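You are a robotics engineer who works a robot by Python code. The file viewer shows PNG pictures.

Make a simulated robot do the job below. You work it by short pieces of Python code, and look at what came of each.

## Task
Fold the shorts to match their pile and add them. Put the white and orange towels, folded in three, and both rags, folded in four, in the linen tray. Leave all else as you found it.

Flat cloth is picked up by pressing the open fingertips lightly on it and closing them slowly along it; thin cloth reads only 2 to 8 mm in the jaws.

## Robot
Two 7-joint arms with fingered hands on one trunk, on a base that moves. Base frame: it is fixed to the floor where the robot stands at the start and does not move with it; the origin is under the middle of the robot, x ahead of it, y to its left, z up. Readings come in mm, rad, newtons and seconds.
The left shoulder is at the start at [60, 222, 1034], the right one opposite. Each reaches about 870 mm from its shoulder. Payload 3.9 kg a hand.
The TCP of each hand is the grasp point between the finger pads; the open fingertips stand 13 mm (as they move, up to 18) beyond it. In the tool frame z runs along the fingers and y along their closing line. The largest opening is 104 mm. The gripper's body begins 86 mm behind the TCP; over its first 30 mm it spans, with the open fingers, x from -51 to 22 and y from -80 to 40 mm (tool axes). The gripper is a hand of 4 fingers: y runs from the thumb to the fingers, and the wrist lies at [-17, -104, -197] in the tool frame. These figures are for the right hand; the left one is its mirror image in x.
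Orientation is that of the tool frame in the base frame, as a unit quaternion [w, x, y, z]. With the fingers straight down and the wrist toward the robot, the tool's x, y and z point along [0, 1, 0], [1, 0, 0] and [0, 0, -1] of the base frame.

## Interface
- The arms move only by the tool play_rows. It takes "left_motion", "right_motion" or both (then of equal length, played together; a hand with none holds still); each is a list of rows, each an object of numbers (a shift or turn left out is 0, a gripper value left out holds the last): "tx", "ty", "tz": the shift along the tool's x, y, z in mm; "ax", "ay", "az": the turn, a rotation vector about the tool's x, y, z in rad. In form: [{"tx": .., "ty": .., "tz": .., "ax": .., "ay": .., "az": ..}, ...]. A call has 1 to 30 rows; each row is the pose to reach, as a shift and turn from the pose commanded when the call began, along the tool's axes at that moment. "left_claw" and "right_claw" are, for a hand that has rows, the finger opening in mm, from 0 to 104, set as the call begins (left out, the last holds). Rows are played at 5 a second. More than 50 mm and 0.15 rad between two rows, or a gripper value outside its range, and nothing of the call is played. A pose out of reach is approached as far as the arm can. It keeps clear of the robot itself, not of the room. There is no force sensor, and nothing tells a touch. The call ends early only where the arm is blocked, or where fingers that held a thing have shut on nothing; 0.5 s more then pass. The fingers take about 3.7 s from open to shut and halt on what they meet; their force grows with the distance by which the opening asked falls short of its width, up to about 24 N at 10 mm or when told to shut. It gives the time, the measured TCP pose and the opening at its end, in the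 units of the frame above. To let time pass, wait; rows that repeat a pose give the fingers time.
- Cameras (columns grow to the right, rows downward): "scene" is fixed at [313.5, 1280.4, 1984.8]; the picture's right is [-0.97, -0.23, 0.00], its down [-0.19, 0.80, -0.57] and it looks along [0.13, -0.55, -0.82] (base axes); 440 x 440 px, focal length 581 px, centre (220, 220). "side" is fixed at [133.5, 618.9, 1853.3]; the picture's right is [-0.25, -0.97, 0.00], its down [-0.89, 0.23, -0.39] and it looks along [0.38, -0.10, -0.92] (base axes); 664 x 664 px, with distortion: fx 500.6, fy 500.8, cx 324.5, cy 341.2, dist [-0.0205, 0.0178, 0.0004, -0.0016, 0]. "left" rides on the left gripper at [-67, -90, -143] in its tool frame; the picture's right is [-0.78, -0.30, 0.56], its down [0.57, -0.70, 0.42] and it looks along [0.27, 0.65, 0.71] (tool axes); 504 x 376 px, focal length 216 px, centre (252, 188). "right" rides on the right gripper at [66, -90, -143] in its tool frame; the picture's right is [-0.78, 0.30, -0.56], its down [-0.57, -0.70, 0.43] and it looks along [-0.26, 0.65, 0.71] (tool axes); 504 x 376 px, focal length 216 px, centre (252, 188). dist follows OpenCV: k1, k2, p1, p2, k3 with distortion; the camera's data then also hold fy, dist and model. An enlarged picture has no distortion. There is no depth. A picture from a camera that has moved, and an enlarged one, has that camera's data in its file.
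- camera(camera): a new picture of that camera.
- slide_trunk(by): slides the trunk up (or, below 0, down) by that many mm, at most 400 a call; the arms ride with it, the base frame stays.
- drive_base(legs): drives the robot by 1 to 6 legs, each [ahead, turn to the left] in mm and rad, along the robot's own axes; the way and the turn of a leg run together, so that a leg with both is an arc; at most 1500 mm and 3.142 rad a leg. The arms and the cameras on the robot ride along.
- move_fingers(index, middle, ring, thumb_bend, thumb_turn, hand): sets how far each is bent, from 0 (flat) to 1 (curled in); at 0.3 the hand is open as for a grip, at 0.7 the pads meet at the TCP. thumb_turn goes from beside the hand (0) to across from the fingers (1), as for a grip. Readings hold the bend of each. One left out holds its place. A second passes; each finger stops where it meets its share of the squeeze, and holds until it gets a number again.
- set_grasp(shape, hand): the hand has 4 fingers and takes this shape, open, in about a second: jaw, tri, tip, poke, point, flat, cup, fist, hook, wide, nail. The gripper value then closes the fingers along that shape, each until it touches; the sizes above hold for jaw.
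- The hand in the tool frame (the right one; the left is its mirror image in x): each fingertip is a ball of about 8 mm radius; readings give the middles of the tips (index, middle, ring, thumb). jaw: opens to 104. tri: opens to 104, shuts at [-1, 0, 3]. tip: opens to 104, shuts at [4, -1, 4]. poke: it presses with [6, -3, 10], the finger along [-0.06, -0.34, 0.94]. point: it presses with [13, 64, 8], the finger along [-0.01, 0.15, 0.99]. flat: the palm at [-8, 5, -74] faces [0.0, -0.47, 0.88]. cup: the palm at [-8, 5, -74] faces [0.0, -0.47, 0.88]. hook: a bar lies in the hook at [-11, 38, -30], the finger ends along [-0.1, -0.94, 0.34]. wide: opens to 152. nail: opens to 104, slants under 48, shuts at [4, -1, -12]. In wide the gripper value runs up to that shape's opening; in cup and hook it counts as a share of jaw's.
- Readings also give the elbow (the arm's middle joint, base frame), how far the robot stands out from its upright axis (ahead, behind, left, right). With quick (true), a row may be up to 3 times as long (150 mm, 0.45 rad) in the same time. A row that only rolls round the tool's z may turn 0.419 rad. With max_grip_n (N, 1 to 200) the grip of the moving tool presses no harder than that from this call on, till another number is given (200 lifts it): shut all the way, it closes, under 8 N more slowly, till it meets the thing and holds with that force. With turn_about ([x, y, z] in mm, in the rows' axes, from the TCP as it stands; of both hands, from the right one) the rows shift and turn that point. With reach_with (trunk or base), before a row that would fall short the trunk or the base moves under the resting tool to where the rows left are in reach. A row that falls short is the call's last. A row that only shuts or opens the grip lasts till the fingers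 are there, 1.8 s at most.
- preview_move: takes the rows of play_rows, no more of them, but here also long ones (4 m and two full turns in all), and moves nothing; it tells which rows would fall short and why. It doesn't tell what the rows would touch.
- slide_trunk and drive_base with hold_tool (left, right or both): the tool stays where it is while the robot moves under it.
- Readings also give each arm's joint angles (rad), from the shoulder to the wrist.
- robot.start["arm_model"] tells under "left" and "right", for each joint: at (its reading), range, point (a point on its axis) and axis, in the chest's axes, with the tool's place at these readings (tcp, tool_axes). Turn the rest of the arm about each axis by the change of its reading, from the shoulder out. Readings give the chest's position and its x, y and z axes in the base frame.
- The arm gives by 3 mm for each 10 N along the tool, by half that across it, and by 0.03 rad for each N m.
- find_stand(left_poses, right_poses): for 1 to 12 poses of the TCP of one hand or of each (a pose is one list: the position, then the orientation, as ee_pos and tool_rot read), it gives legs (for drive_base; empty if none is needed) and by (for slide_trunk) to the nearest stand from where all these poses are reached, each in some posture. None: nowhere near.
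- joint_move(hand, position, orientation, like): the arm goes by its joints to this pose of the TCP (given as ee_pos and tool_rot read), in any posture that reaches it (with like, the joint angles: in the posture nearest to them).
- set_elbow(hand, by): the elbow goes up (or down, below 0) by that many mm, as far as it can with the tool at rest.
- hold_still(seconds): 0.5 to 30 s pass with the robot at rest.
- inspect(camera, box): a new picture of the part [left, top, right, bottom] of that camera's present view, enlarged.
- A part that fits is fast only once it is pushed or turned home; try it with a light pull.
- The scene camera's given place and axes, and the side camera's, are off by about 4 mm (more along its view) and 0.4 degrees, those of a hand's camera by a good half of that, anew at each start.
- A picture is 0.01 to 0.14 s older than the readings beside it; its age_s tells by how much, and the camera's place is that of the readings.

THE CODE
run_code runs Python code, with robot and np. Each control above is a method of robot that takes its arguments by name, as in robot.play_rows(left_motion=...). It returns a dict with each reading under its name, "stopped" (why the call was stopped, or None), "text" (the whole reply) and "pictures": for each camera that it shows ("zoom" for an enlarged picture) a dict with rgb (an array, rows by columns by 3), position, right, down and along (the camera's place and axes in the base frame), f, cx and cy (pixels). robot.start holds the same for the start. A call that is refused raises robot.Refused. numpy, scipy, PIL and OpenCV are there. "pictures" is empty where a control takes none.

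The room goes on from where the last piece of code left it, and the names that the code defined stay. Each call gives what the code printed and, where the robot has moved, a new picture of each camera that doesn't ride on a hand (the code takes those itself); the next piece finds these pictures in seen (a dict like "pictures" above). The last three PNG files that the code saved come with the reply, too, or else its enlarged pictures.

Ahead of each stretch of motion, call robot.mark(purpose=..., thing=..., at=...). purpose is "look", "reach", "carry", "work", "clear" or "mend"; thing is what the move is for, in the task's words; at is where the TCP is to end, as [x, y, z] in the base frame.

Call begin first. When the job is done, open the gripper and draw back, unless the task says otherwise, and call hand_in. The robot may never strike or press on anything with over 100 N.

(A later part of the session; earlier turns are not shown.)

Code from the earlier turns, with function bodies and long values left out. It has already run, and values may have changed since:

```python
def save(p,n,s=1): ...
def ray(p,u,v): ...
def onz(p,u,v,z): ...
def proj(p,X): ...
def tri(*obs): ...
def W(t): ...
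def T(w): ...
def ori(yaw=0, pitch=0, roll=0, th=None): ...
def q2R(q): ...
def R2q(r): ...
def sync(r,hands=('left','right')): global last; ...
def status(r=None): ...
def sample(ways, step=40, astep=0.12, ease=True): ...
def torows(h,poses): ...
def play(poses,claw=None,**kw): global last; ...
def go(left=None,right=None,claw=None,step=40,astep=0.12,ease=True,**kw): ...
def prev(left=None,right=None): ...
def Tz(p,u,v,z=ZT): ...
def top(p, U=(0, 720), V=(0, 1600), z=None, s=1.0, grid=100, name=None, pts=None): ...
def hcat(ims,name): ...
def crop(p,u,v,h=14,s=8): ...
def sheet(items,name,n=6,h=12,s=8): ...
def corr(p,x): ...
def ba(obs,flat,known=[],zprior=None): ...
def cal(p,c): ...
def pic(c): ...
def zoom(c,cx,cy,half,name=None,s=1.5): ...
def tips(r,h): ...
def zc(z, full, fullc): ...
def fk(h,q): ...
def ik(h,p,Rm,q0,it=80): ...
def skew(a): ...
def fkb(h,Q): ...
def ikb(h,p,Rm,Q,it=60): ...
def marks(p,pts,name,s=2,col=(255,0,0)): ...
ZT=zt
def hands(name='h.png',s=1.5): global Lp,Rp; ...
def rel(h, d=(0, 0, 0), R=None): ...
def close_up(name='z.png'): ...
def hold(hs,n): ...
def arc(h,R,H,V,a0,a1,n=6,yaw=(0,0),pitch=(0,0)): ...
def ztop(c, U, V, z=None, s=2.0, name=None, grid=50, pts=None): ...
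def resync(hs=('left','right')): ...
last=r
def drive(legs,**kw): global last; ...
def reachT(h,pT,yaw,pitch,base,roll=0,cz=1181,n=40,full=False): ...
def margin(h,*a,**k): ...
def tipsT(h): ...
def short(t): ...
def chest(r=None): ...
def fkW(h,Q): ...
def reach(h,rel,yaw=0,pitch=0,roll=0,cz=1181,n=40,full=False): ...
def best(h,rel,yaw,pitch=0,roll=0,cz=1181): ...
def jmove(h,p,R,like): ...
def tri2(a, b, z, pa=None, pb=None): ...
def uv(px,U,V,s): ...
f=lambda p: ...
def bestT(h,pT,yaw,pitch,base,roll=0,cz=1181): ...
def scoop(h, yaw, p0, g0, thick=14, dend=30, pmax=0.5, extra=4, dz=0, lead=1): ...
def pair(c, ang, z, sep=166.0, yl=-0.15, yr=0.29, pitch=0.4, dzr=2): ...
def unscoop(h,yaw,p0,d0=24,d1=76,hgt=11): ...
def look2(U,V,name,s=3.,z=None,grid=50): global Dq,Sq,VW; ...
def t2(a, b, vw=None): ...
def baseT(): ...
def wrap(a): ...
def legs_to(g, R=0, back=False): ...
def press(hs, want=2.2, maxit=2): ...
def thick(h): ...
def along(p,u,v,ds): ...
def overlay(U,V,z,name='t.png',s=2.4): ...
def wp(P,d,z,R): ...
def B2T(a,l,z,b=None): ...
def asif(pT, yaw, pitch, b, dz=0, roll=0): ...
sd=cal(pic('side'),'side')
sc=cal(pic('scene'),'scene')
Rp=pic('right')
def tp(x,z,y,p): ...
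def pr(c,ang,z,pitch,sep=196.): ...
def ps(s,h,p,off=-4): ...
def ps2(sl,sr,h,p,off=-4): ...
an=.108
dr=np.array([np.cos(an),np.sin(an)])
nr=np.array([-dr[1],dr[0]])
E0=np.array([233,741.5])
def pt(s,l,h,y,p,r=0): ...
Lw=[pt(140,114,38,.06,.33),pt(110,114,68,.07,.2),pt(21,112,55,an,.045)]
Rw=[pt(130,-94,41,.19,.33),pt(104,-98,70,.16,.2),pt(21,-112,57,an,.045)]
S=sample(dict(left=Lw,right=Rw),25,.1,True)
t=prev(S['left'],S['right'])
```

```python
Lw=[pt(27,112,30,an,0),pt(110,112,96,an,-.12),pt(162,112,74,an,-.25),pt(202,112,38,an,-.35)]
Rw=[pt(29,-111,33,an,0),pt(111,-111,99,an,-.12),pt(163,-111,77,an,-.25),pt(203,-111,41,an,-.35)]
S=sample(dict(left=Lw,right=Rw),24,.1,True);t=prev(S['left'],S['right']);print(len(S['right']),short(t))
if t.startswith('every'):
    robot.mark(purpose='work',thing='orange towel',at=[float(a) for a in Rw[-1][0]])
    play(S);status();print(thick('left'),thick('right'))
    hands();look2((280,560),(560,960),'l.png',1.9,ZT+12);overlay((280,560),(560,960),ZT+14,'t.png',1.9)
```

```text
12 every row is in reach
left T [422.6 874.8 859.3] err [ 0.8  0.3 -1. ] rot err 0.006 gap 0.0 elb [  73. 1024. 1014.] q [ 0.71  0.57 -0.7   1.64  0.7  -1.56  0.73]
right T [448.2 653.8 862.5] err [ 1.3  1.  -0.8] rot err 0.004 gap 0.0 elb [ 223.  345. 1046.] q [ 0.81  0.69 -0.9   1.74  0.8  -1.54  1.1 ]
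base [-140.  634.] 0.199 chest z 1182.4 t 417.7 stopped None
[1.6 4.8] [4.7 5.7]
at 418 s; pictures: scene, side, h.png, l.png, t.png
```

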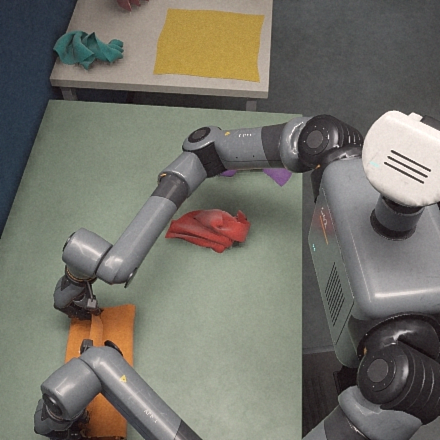

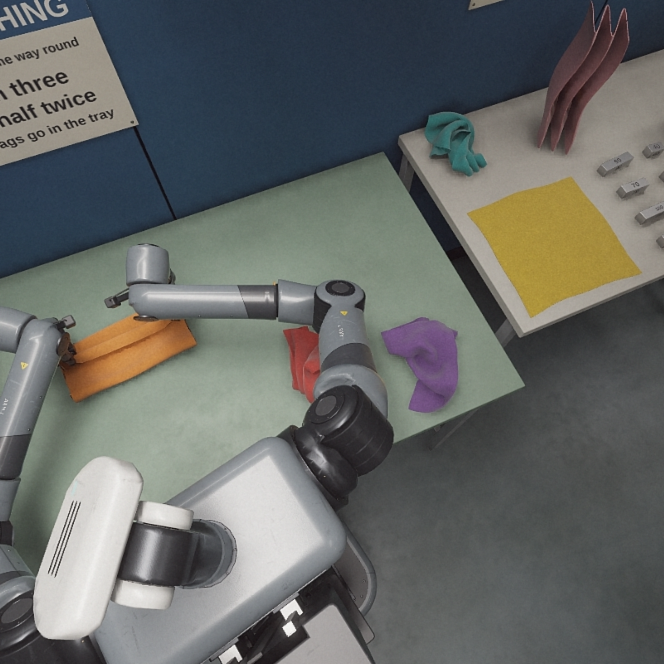

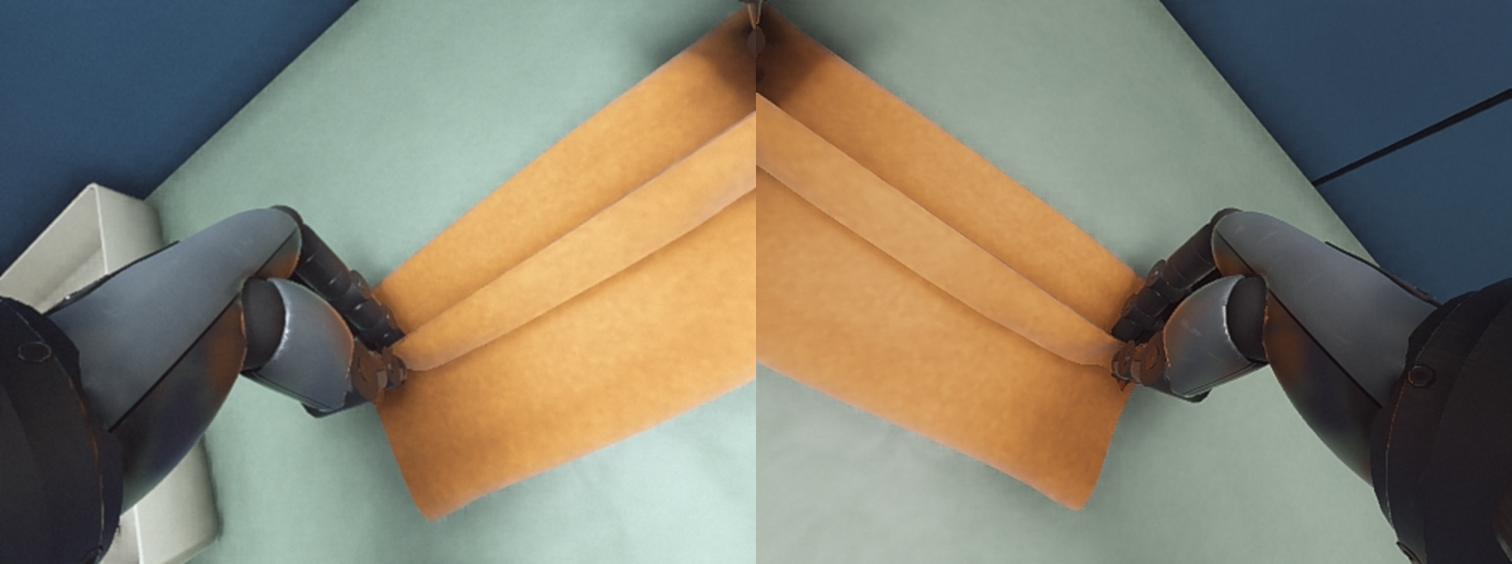

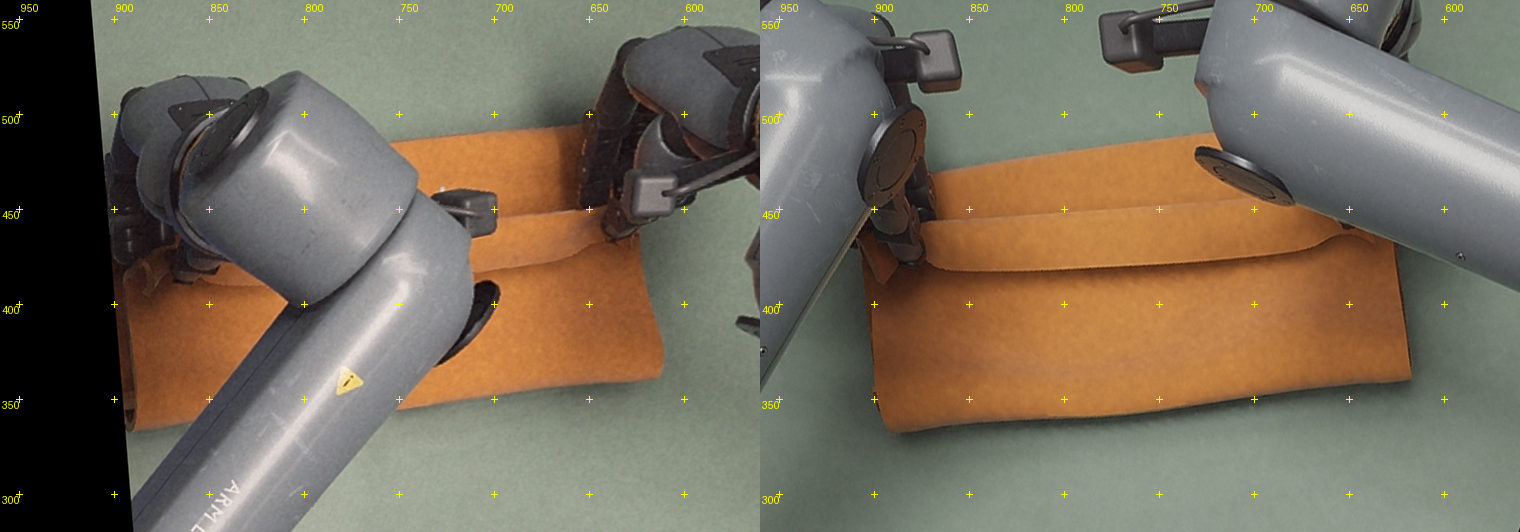

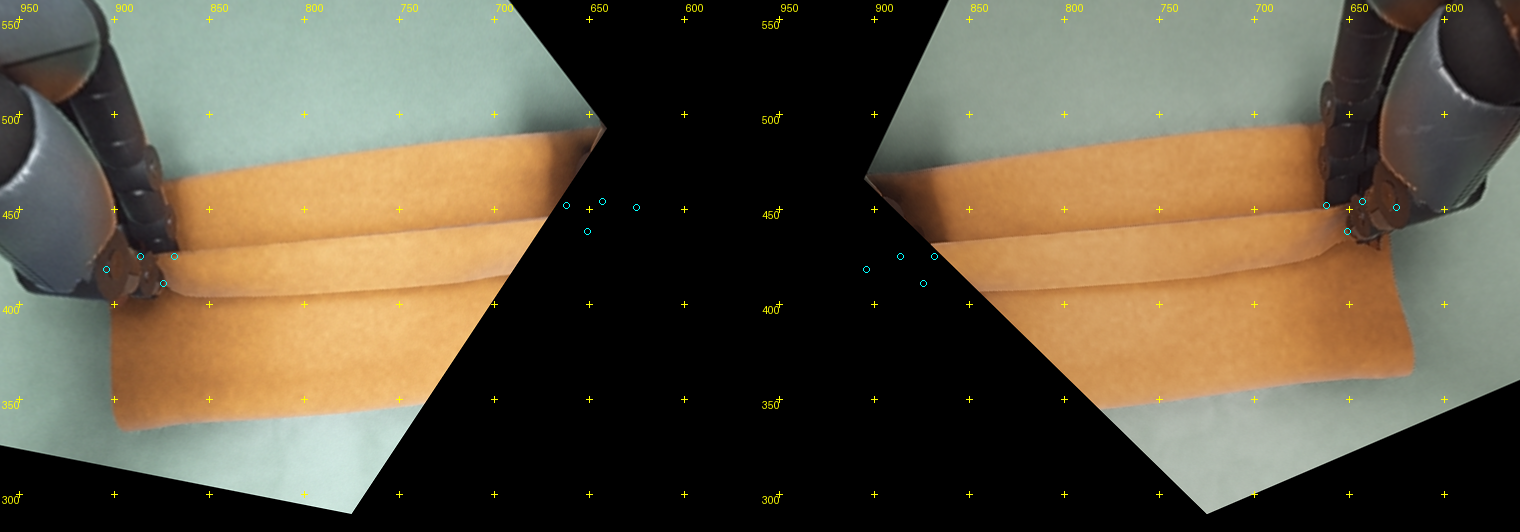

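```python
robot.mark(purpose='clear',thing='orange towel',at=[float(a) for a in pt(245,-111,90,an,-.2)[0]])
play({'left':[pt(202+i,112,38-.3*i,an,-.35) for i in range(1,8)],'right':[pt(203+i,-111,41-.3*i,an,-.35) for i in range(1,8)]},dict(left=46,right=46))
b=baseT();yw=an+np.pi/2
Lw=[pt(245,112,44,an,-.3),pt(245,112,105,an,-.15),(W([380,900,955]),ori(0,0)),(W(B2T(480,230,960)),ori(b[2]-.3,0))]
Rw=[pt(246,-111,47,an,-.3),pt(246,-111,105,an+.15,-.15),pt(215,-116,105,1.0,.05),pt(184,-118,62,yw,.16)]
S=sample(dict(left=Lw,right=Rw),35,.13,True);t=prev(S['left'],S['right']);print(len(S['right']),short(t))
if t.startswith('every'):
    robot.mark(purpose='reach',thing='orange towel',at=[float(a) for a in pt(184,-118,17,yw,.16)[0]])
    play(S,dict(right=60));status()
    hands();look2((280,560),(560,960),'l.png',1.9,ZT+12);top(Rp,(320,540),(560,800),ZT+3,3,50,'t.png',pts=list(tipsT('right')))
```

```text
16 every row is in reach
left T [286.2 954.1 959.7] err [ 1.  -0.1 -0.3] rot err 0.004 gap 46.5 elb [-114. 1115. 1025.] q [ 0.09  1.   -0.18  2.44  0.79 -1.39  0.55]
right T [429.9 644.8 883.9] err [ 1.1  0.9 -0.4] rot err 0.002 gap 57.5 elb [ 198.  278. 1067.] q [ 0.71  0.92 -0.7   1.74  1.72 -1.1  -0.83]
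base [-140.  634.] 0.199 chest z 1181.4 t 423.4 stopped None
at 423 s; pictures: scene, side, h.png, l.png, t.png
```

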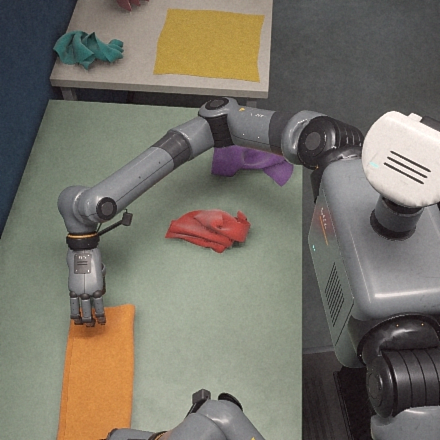

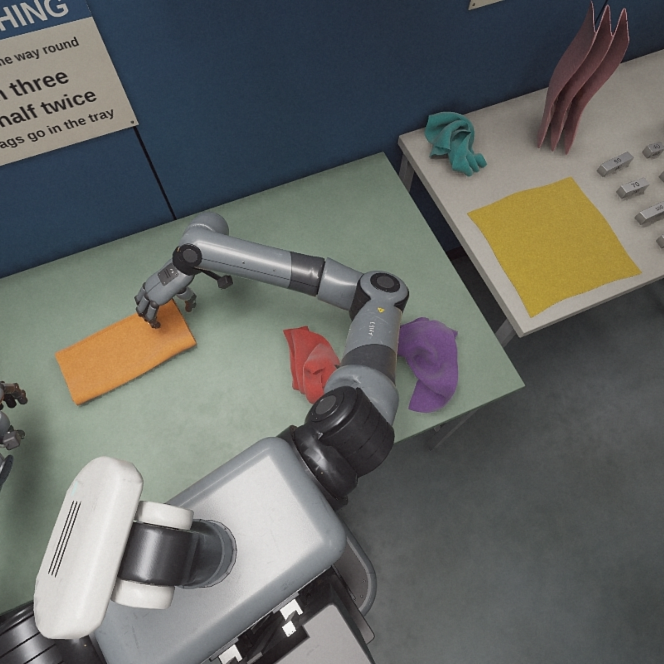

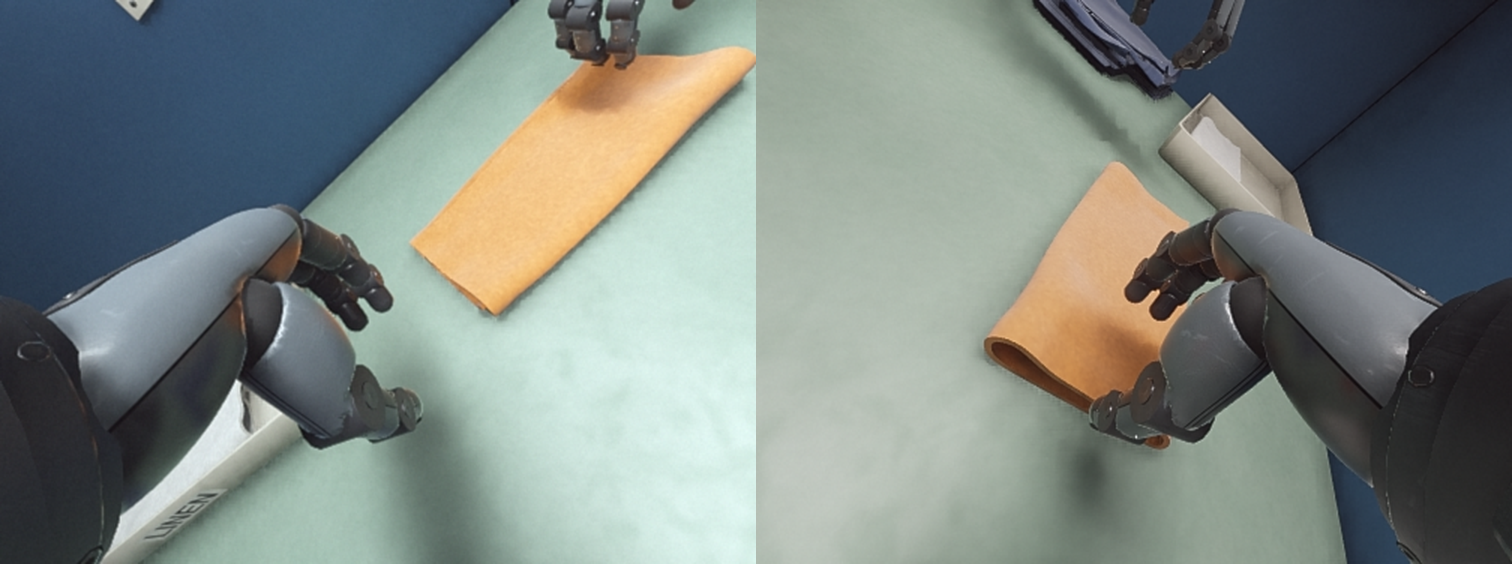

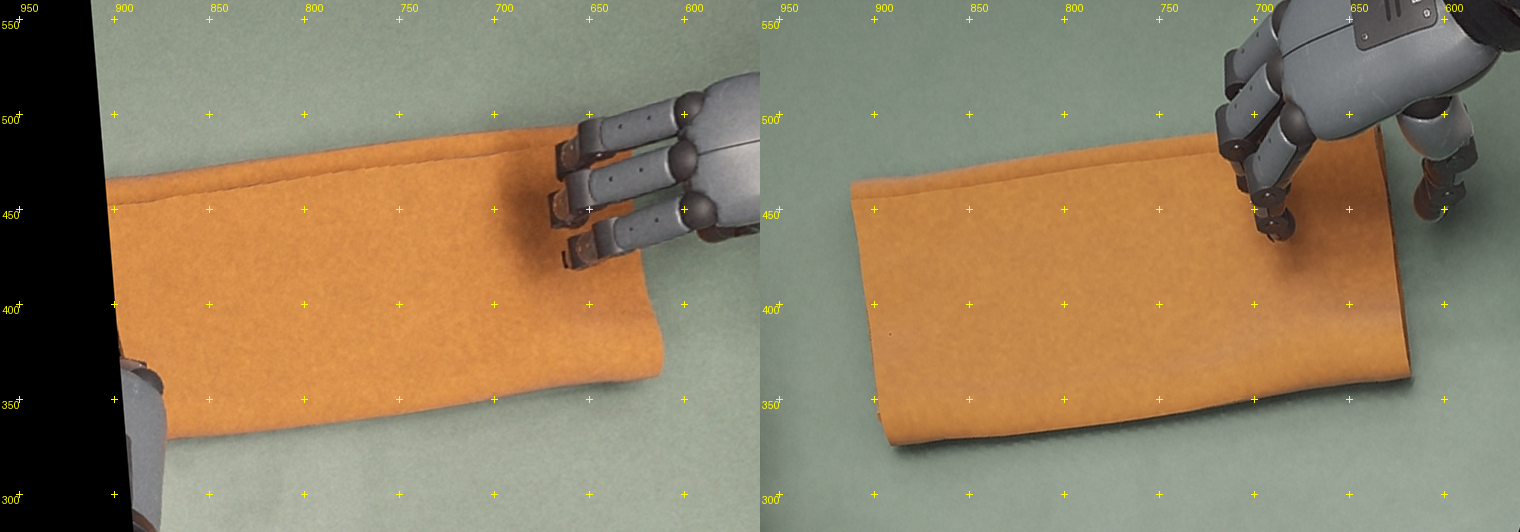

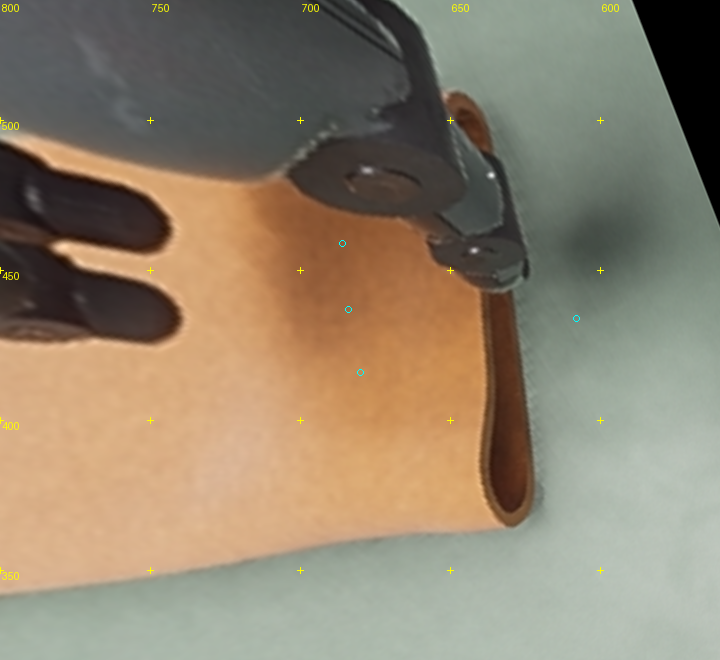

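```python
Rs=ori(yw,.12)
go(right=[(W([428.5,651,853]),Rs),(W([428.5,651,837]),Rs)],step=20)
press(('right',),want=2.8);print(tipsT('right'))
zoom('right',242,245,80,'z0.png',1.4)
rows=scoop('right',yw,.12,60,extra=5)
play({'right':rows},dict(right=0));status();print(thick('right'),tipsT('right'))
zoom('right',242,245,80,'z.png',1.6);zoom('side',175,315,40,'z2.png',1.2)
```

```text
give {'right': np.float64(2.2)} z {'right': 839.2}
[[416. 687. 840.]
 [436. 691. 839.]
 [459. 693. 844.]
 [434. 614. 832.]]
left T [284.5 954.6 959.7] err [-0.8  0.2 -0.3] rot err 0.004 gap 46.5 elb [-115. 1115. 1025.] q [ 0.09  1.   -0.18  2.44  0.79 -1.39  0.55]
right T [427.7 674.5 840.9] err [1.5 1.2 4.1] rot err 0.005 gap 1.8 elb [ 189.  297. 1031.] q [ 0.63  0.8  -0.68  1.63  1.77 -1.01 -1.  ]
base [-140.  634.] 0.199 chest z 1181.5 t 427.7 stopped None
[ 7.6 12. ] [[420. 678. 838.]
 [438. 684. 839.]
 [456. 679. 840.]
 [430. 660. 833.]]
at 428 s; pictures: scene, side, z0.png, z.png, z2.png
```

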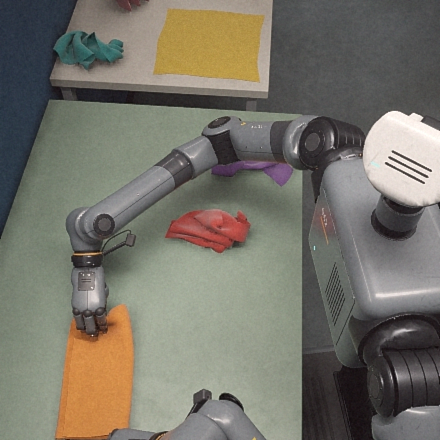

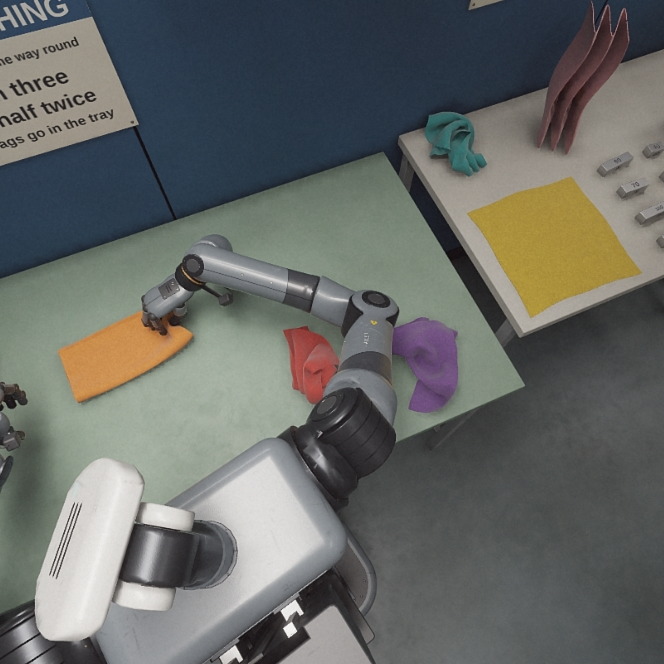

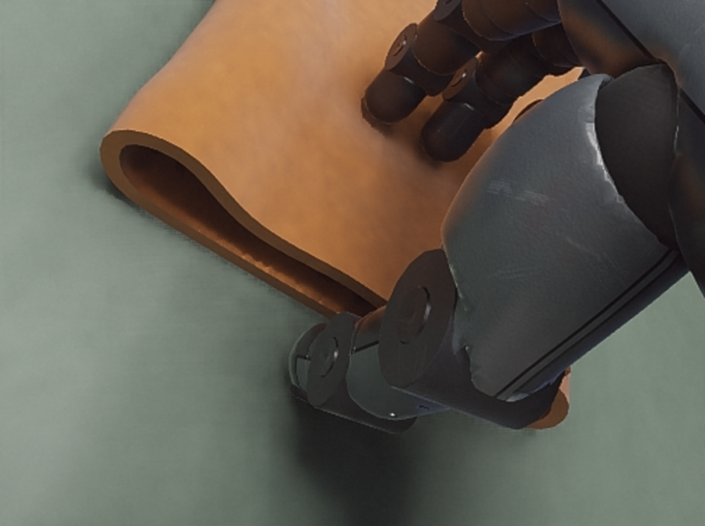

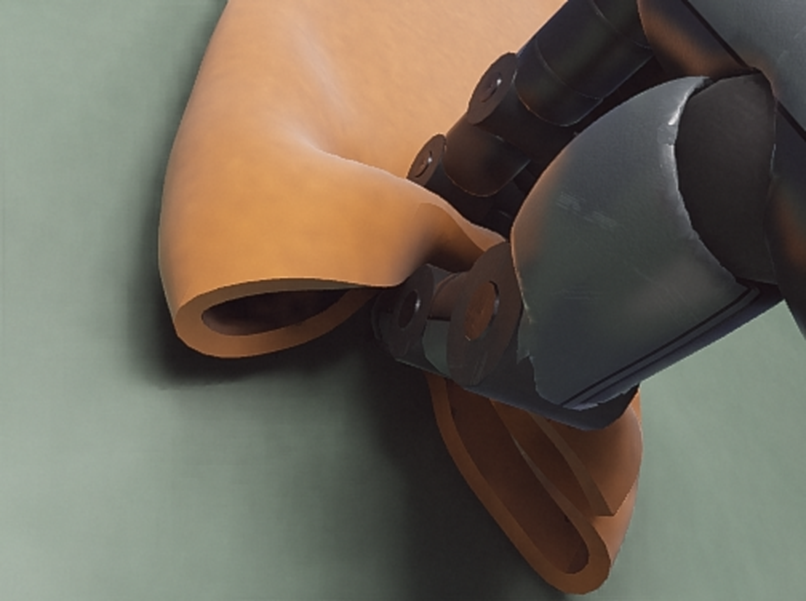

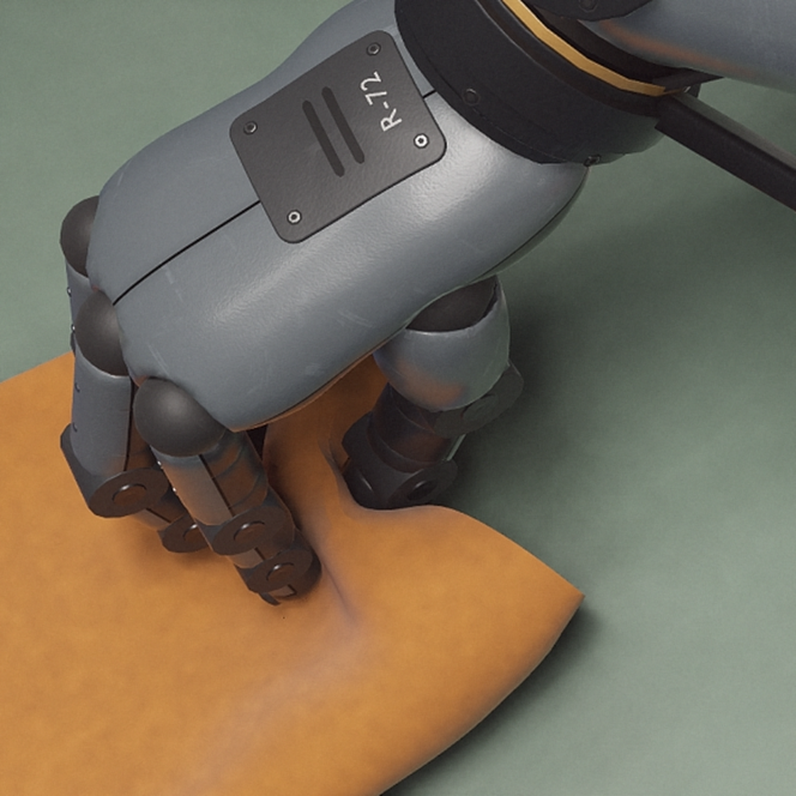

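```python
b0=baseT();bm=np.array([-189,578,1.55]);bt=np.array([-178,1078,1.55])
Rw=[(W([426,682,866]),ori(yw,.36)),(W([421,720,950]),ori(yw,.36)),(W([414,790,1045]),ori(yw,.38)),(W([415,850,1100]),ori(yw,.4)),(W([440,850,1170]),ori(yw,.4))]
seq=Rw+[asif([440,850,1170],yw,.4,b0+(bm-b0)*f) for f in(.25,.5,.75,1)]+[asif(p,y,q,bt,0,r) for p,y,q,r in(([600,1480,1160],2.1,.35,0),([605,1500,1080],2.1,.35,0),([610,1400,980],1.8,.36,0),([610,1295,850],1.57,.36,0))]
t=prev(right=seq);print(short(t))
if t.startswith('every'):
    robot.mark(purpose='carry',thing='orange towel',at=[float(a) for a in W([610,1295,850])])
    go(right=Rw,step=28,astep=.1);status();print(thick('right'))
    hands();zoom('scene',90,350,90,'z.png',2);zoom('side',75,300,85,'z2.png',1.3)
```

```text
right hand would fall short: row 10, 11, 12 (row 10: the arm is stretched; short by 45.0 mm and 0.087 rad; another posture of the arm reaches the last pose; with reach_with the robot looks for a place from which the rows are in re
at 428 s; pictures: scene, side
```

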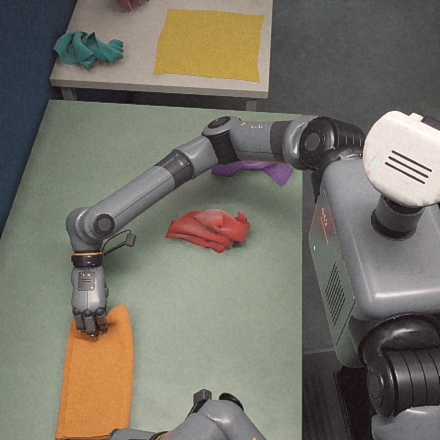

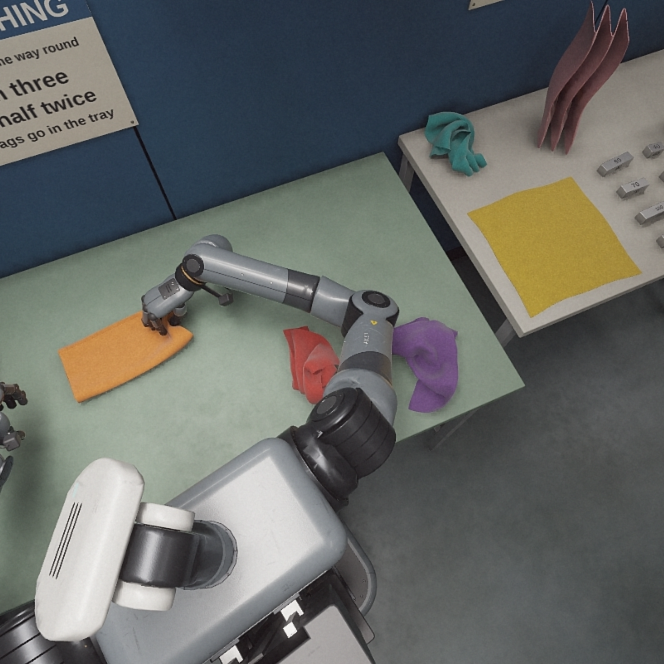

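```python
robot.mark(purpose='carry',thing='orange towel',at=[float(a) for a in W([610,1295,850])])
go(right=Rw,step=28,astep=.1);status();print(thick('right'))
hands();zoom('scene',90,350,90,'z.png',2);zoom('side',75,300,85,'z2.png',1.3)
```

```text
left T [286.  954.6 959.1] err [ 0.7  0.4 -0.9] rot err 0.003 gap 46.5 elb [-115. 1115. 1026.] q [ 0.09  1.   -0.18  2.44  0.78 -1.39  0.55]
right T [ 441.6  850.9 1169.4] err [ 1.4  1.1 -0.6] rot err 0.005 gap 0.0 elb [ 280.  425. 1170.] q [ 1.32  0.58 -0.65  1.43  1.79 -1.16 -0.47]
base [-140.  634.] 0.199 chest z 1182.0 t 431.4 stopped None
[6.9 8.7]
at 434 s; pictures: scene, side, h.png, z.png, z2.png
```

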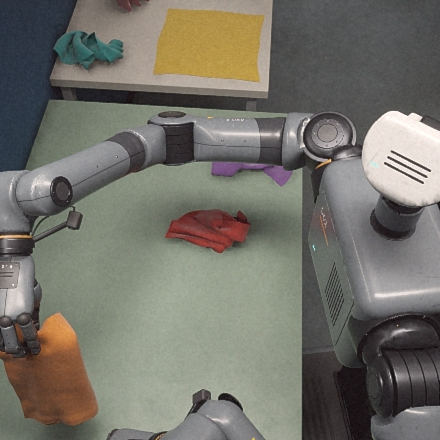

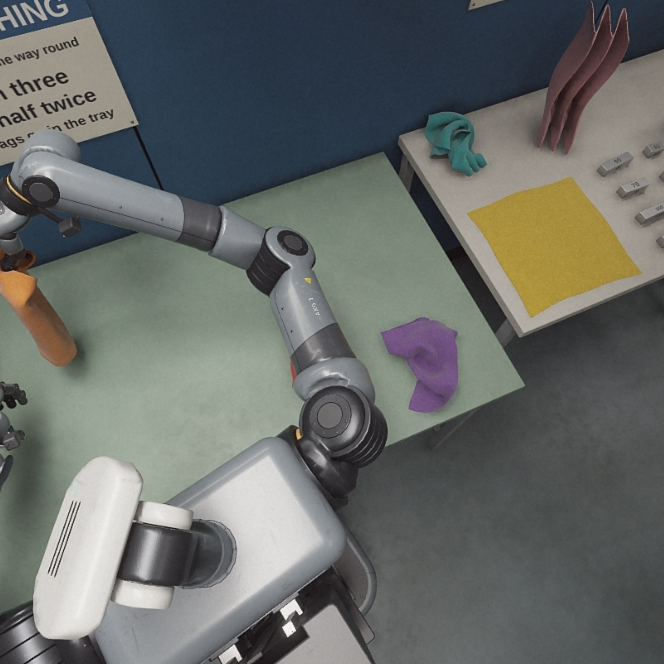

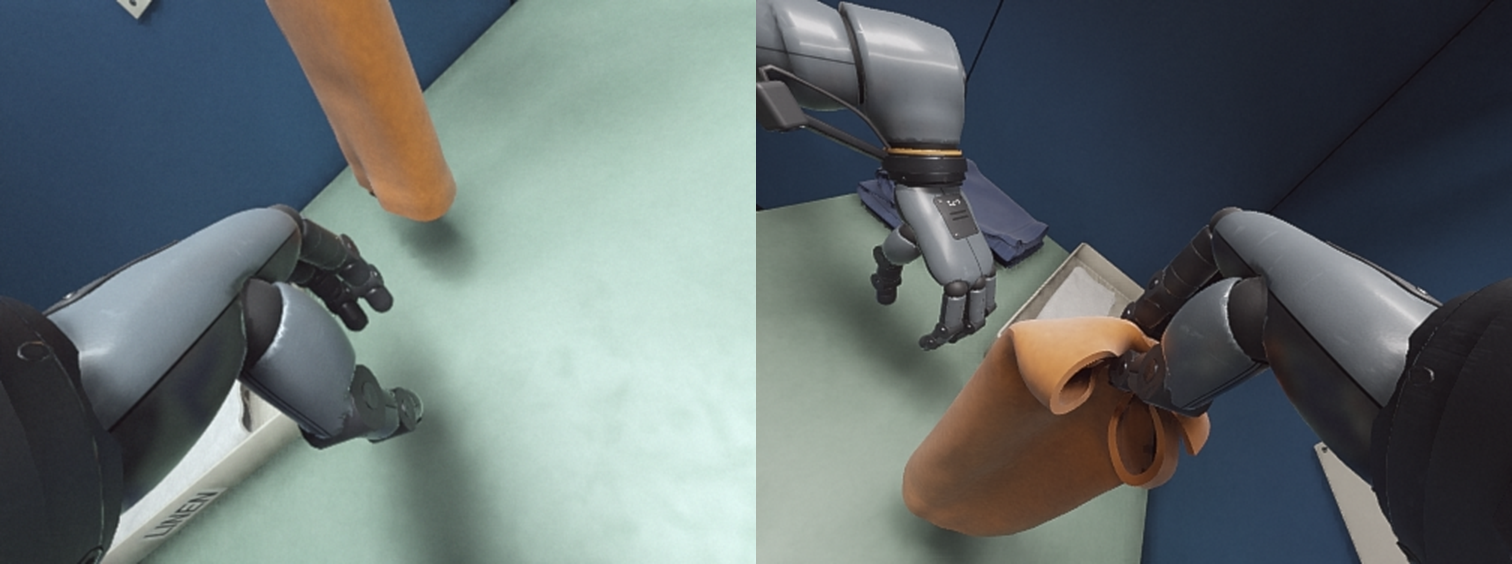

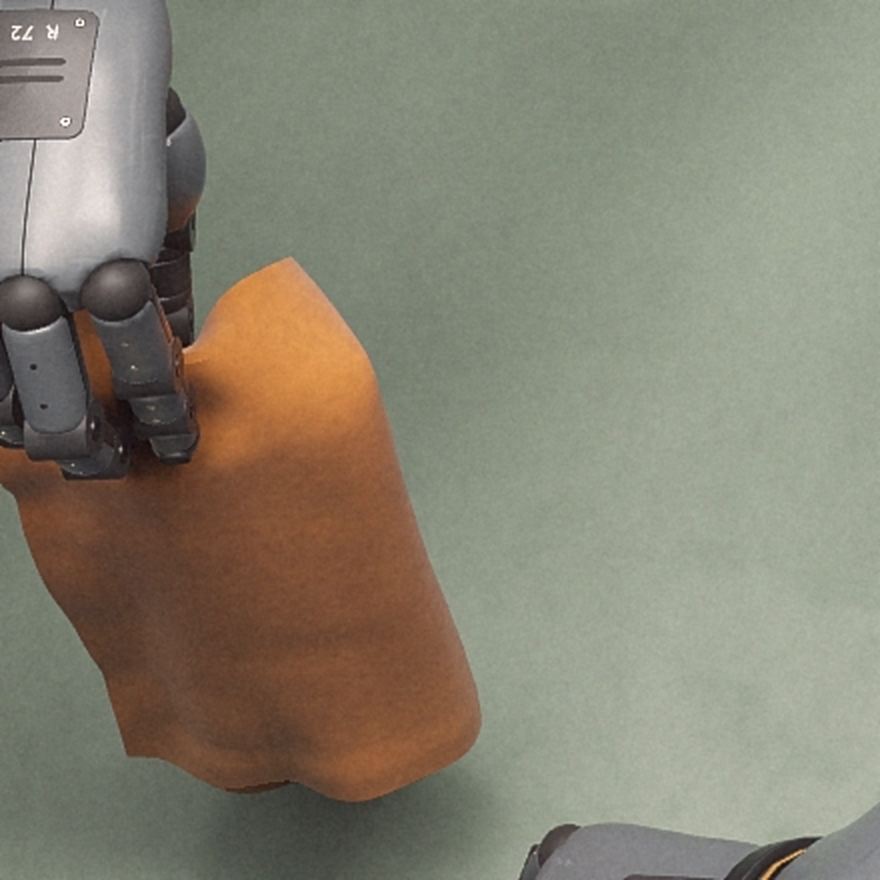

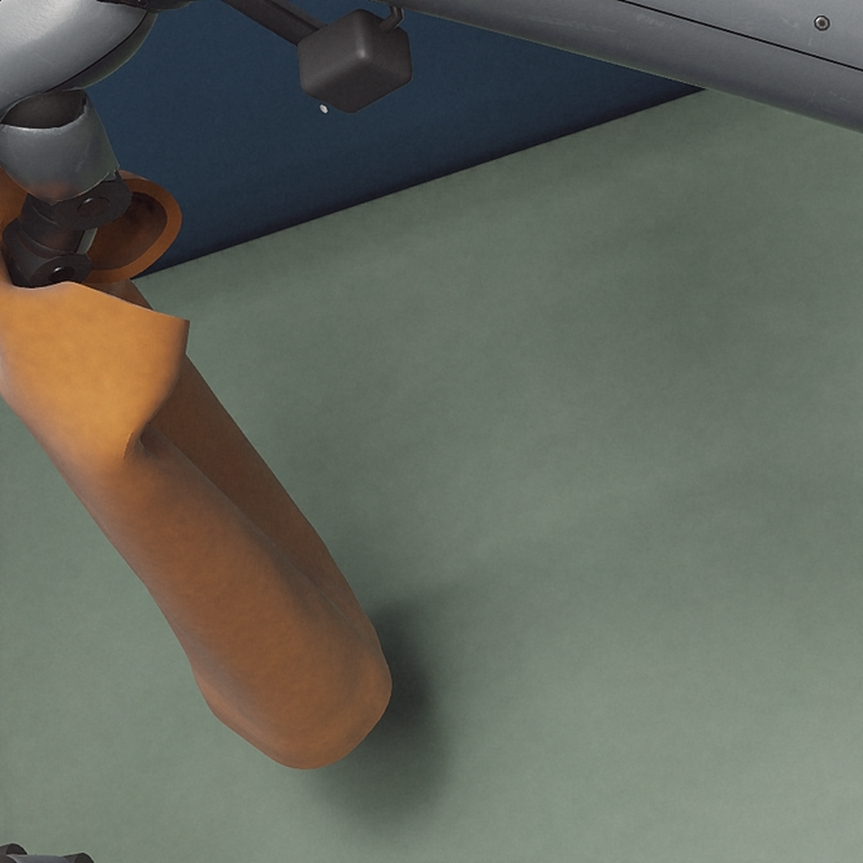

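```python
for z in(900,920,940):
    print(z,'side',[Tz(sd,*p,z)[:2] for p in((60,366),(42,355),(77,350))],'scene',[Tz(sc,*p,z)[:2] for p in((26,415),(72,424),(98,410))])
drive([[-70,1.35]],hold_tool='right');status();print(thick('right'))
b=baseT();L=(1090-b[1])/np.sin(b[2]);print(L,b[0]+L*np.cos(b[2]),last['stands out'])
```

```text
900 side [array([393., 880.]), array([431., 910.]), array([414., 841.])] scene [array([508., 889.]), array([420., 899.]), array([377., 870.])]
920 side [array([382., 873.]), array([419., 902.]), array([403., 834.])] scene [array([501., 894.]), array([414., 904.]), array([373., 875.])]
940 side [array([370., 865.]), array([407., 894.]), array([391., 828.])] scene [array([494., 899.]), array([409., 908.]), array([368., 881.])]
left T [  34.8 1117.5  958.8] err [ 5.3 -0.6 -1.2] rot err 0.007 gap 46.5 elb [-390. 1047. 1026.] q [ 0.09  1.01 -0.19  2.44  0.78 -1.39  0.55]
right T [ 441.7  852.4 1169.8] err [0. 0. 0.] rot err 0.000 gap 0.0 elb [ 314.  405. 1166.] q [ 0.7   1.34 -0.18  1.83  1.94 -1.08 -0.37]
base [-165.  623.] 0.75 chest z 1181.1 t 441.5 stopped None
[5.9 8.7]
684.5677112960774 336.0184501482561 [640.0, 240.0, 540.0, 560.0]
at 442 s; pictures: scene, side
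```

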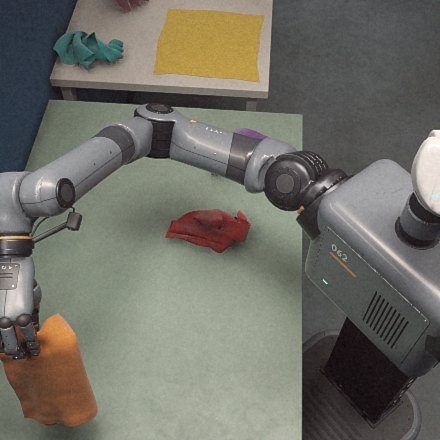

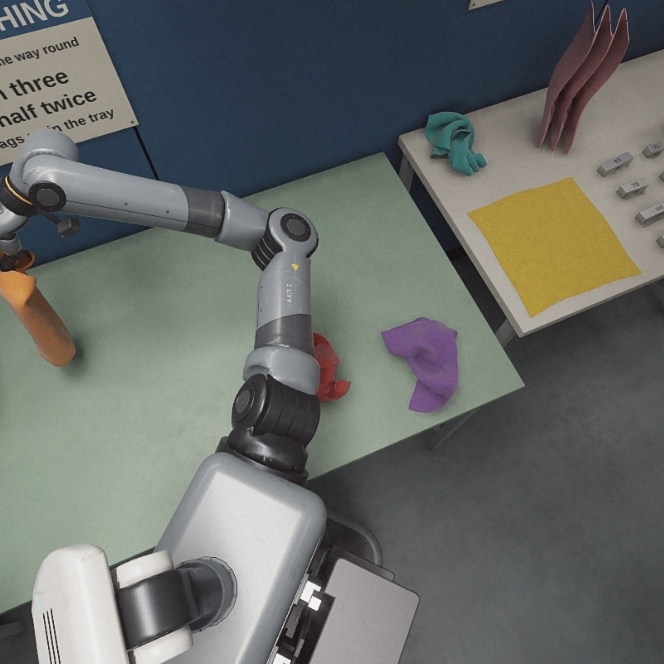

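```python
print(last['text'][:700])
b0=baseT()
seq=[asif([441,852,1170],yw,.4,np.array([-170,615,h])) for h in(.9,1.1,1.3,1.55)]
print(short(prev(right=seq)))
```

```text
clock: 441.5
left_ee_pos: [218.7, 1228.5, 958.8]
left_tool_rot: [-0.003, 0.469, 0.883, 0.001]
left_finger_gap: 46.5
left_shape: jaw
left_bend: [0.52, 0.52, 0.52, 0.52, 1.0]
left_fingertips: [[-9.9, 31.2, 4.3], [11.0, 31.1, 4.1], [31.4, 30.4, 0.8], [0.5, -32.2, 3.5]]
left_joint angles: [0.091, 1.007, -0.187, 2.436, 0.782, -1.393, 0.553]
left_elbow: [-190.9, 1096.9, 1026.1]
right_ee_pos: [660.1, 1025.9, 1169.8]
right_tool_rot: [-0.026, -0.125, 0.972, 0.198]
right_finger_gap: 0.0
right_shape: jaw
right_bend: [0.69, 0.7, 0.72, 0.65, 1.0]
right_fingertips: [[6.6, 4.2, 4.8], [-11.7, 5.7, 5.0], [-29.2, 0.8, 0.7], [-1.0, -14.3, 3.3]]
right_joint angles: [0.695, 1.34, -0.178, 1.833, 1.941, -1.079, -0
every row is in reach
at 443 s; pictures: scene, side
```

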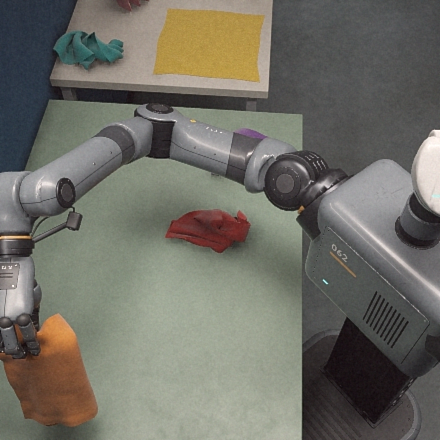

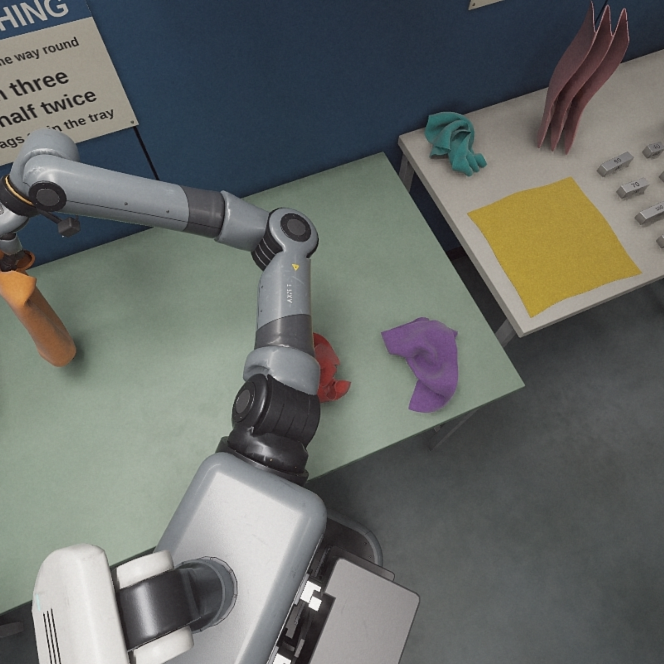

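```python
print(last['text'][700:]);print([k for k in last if k not in('text','pictures')])
```

```text
.367]
right_elbow: [599.0, 564.1, 1165.9]
trunk travel left (down, up): [-634.0, 306.0]
robot x, y, heading: [93.6, 710.5, 0.897]
stands out: [640.0, 240.0, 540.0, 560.0]
chest position: [93.7, 711.9, 1181.1]
chest axes: [[0.6271, 0.7789, -0.0003], [-0.7789, 0.6271, 0.0], [0.0002, 0.0002, 1.0]]
cut short: leg 1
['stopped', 'clock', 'left_ee_pos', 'left_tool_rot', 'left_finger_gap', 'left_shape', 'left_bend', 'left_fingertips', 'left_joint angles', 'left_elbow', 'right_ee_pos', 'right_tool_rot', 'right_finger_gap', 'right_shape', 'right_bend', 'right_fingertips', 'right_joint angles', 'right_elbow', 'trunk travel left (down, up)', 'robot x, y, heading', 'stands out', 'chest position', 'chest axes', 'cut short']
at 443 s; pictures: none, as the robot has not moved
```

```python
r=robot.set_elbow(hand='right',by=-110);last=r;status()
b=baseT();drive([[-25,round(1.55-b[2],3)]],hold_tool='right');status();print(thick('right'),last.get('cut short'))
b=baseT();L=(1090-b[1])/np.sin(b[2]);print(L,b[0]+L*np.cos(b[2]),last['stands out'])
```

```text
left T [  35.  1117.8  958.8] err [ 5.5 -0.2 -1.2] rot err 0.007 gap 46.5 elb [-390. 1047. 1027.] q [ 0.09  1.01 -0.19  2.44  0.78 -1.39  0.55]
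right T [ 441.7  852.7 1169.8] err [-0.1  0.3  0. ] rot err 0.004 gap 0.0 elb [ 308.  497. 1061.] q [ 0.67  0.82  0.17  1.84  1.5  -1.52 -0.3 ]
base [-165.  623.] 0.748 chest z 1182.2 t 444.0 stopped None
left T [-393.9 1086.   959.3] err [ 4.1  3.2 -0.7] rot err 0.009 gap 46.5 elb [-636.  729. 1026.] q [ 0.09  1.01 -0.19  2.44  0.78 -1.39  0.55]
right T [ 439.6  856.8 1169.4] err [0. 0. 0.] rot err 0.000 gap 0.0 elb [ 286.  651. 1015.] q [-0.07  0.86  1.5   1.98  1.53 -1.99 -0.35]
base [-172.  602.] 1.562 chest z 1182.0 t 451.9 stopped None
[5.1 8.7] None
488.0800440162454 -167.39170134309776 [550.0, 240.0, 540.0, 700.0]
at 452 s; pictures: scene, side
```

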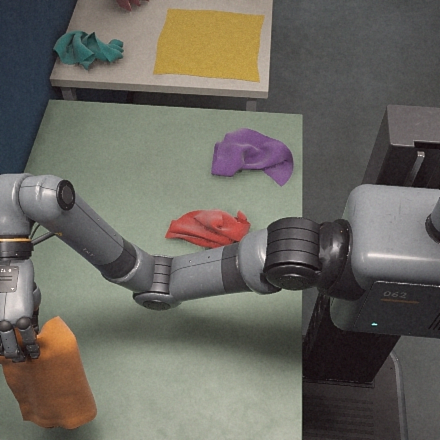

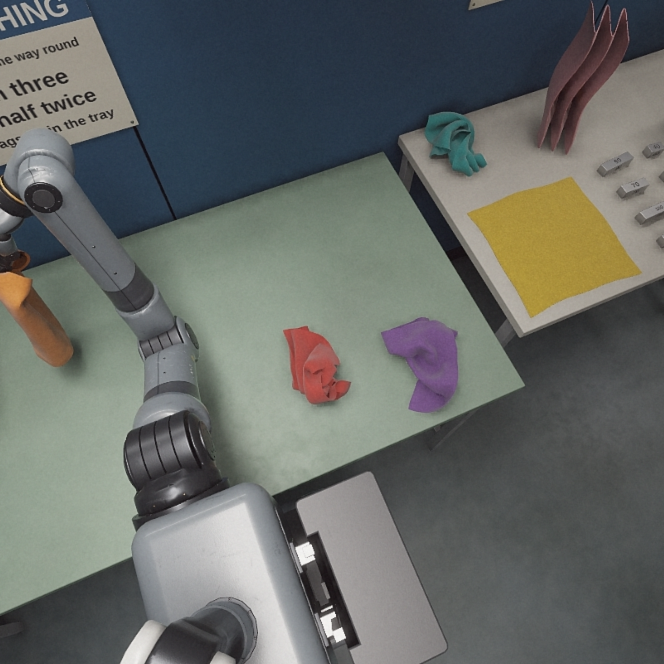

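```python
drive([[465,0]]);resync(['right']);status()
Rw=[(W([560,1440,1165]),ori(1.62,.38)),(W([606,1488,1115]),ori(1.6,.36))]
full=Rw+[(W([608,1503,1075]),ori(1.6,.36)),(W([610,1400,975]),ori(1.58,.36)),(W([610,1300,852]),ori(1.57,.36))]
t=prev(right=full);print(short(t))
if t.startswith('every'):
    go(right=Rw,step=25,astep=.09);status();print(thick('right'))
    Rp=pic('right');save(Rp,'h.png',2.4)
    top(Rp,(400,740),(1300,1600),865,2.4,50,'t.png')
```

```text
left T [-387.1 1552.6  959.2] err [ 6.4  3.2 -0.8] rot err 0.009 gap 46.5 elb [-630. 1196. 1026.] q [ 0.09  1.01 -0.19  2.44  0.77 -1.39  0.56]
right T [ 446.4 1322.9 1169.5] err [ 0.5  0.1 -0.7] rot err 0.000 gap 0.0 elb [ 293. 1117. 1015.] q [-0.07  0.86  1.5   1.98  1.53 -1.98 -0.35]
base [-169. 1068.] 1.559 chest z 1182.0 t 456.6 stopped None
every row is in reach
left T [-387.2 1553.2  958.9] err [ 6.2  3.7 -1.1] rot err 0.008 gap 46.5 elb [-630. 1196. 1026.] q [ 0.09  1.01 -0.19  2.44  0.77 -1.39  0.56]
right T [ 607.  1487.7 1114.2] err [ 1.  -0.1 -0.8] rot err 0.007 gap 0.0 elb [ 340. 1167. 1129.] q [ 0.1   1.3   0.85  1.05  1.48 -1.42 -0.73]
base [-169. 1068.] 1.559 chest z 1182.2 t 460.0 stopped None
[5.1 8.7]
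at 461 s; pictures: scene, side, h.png, t.png
```

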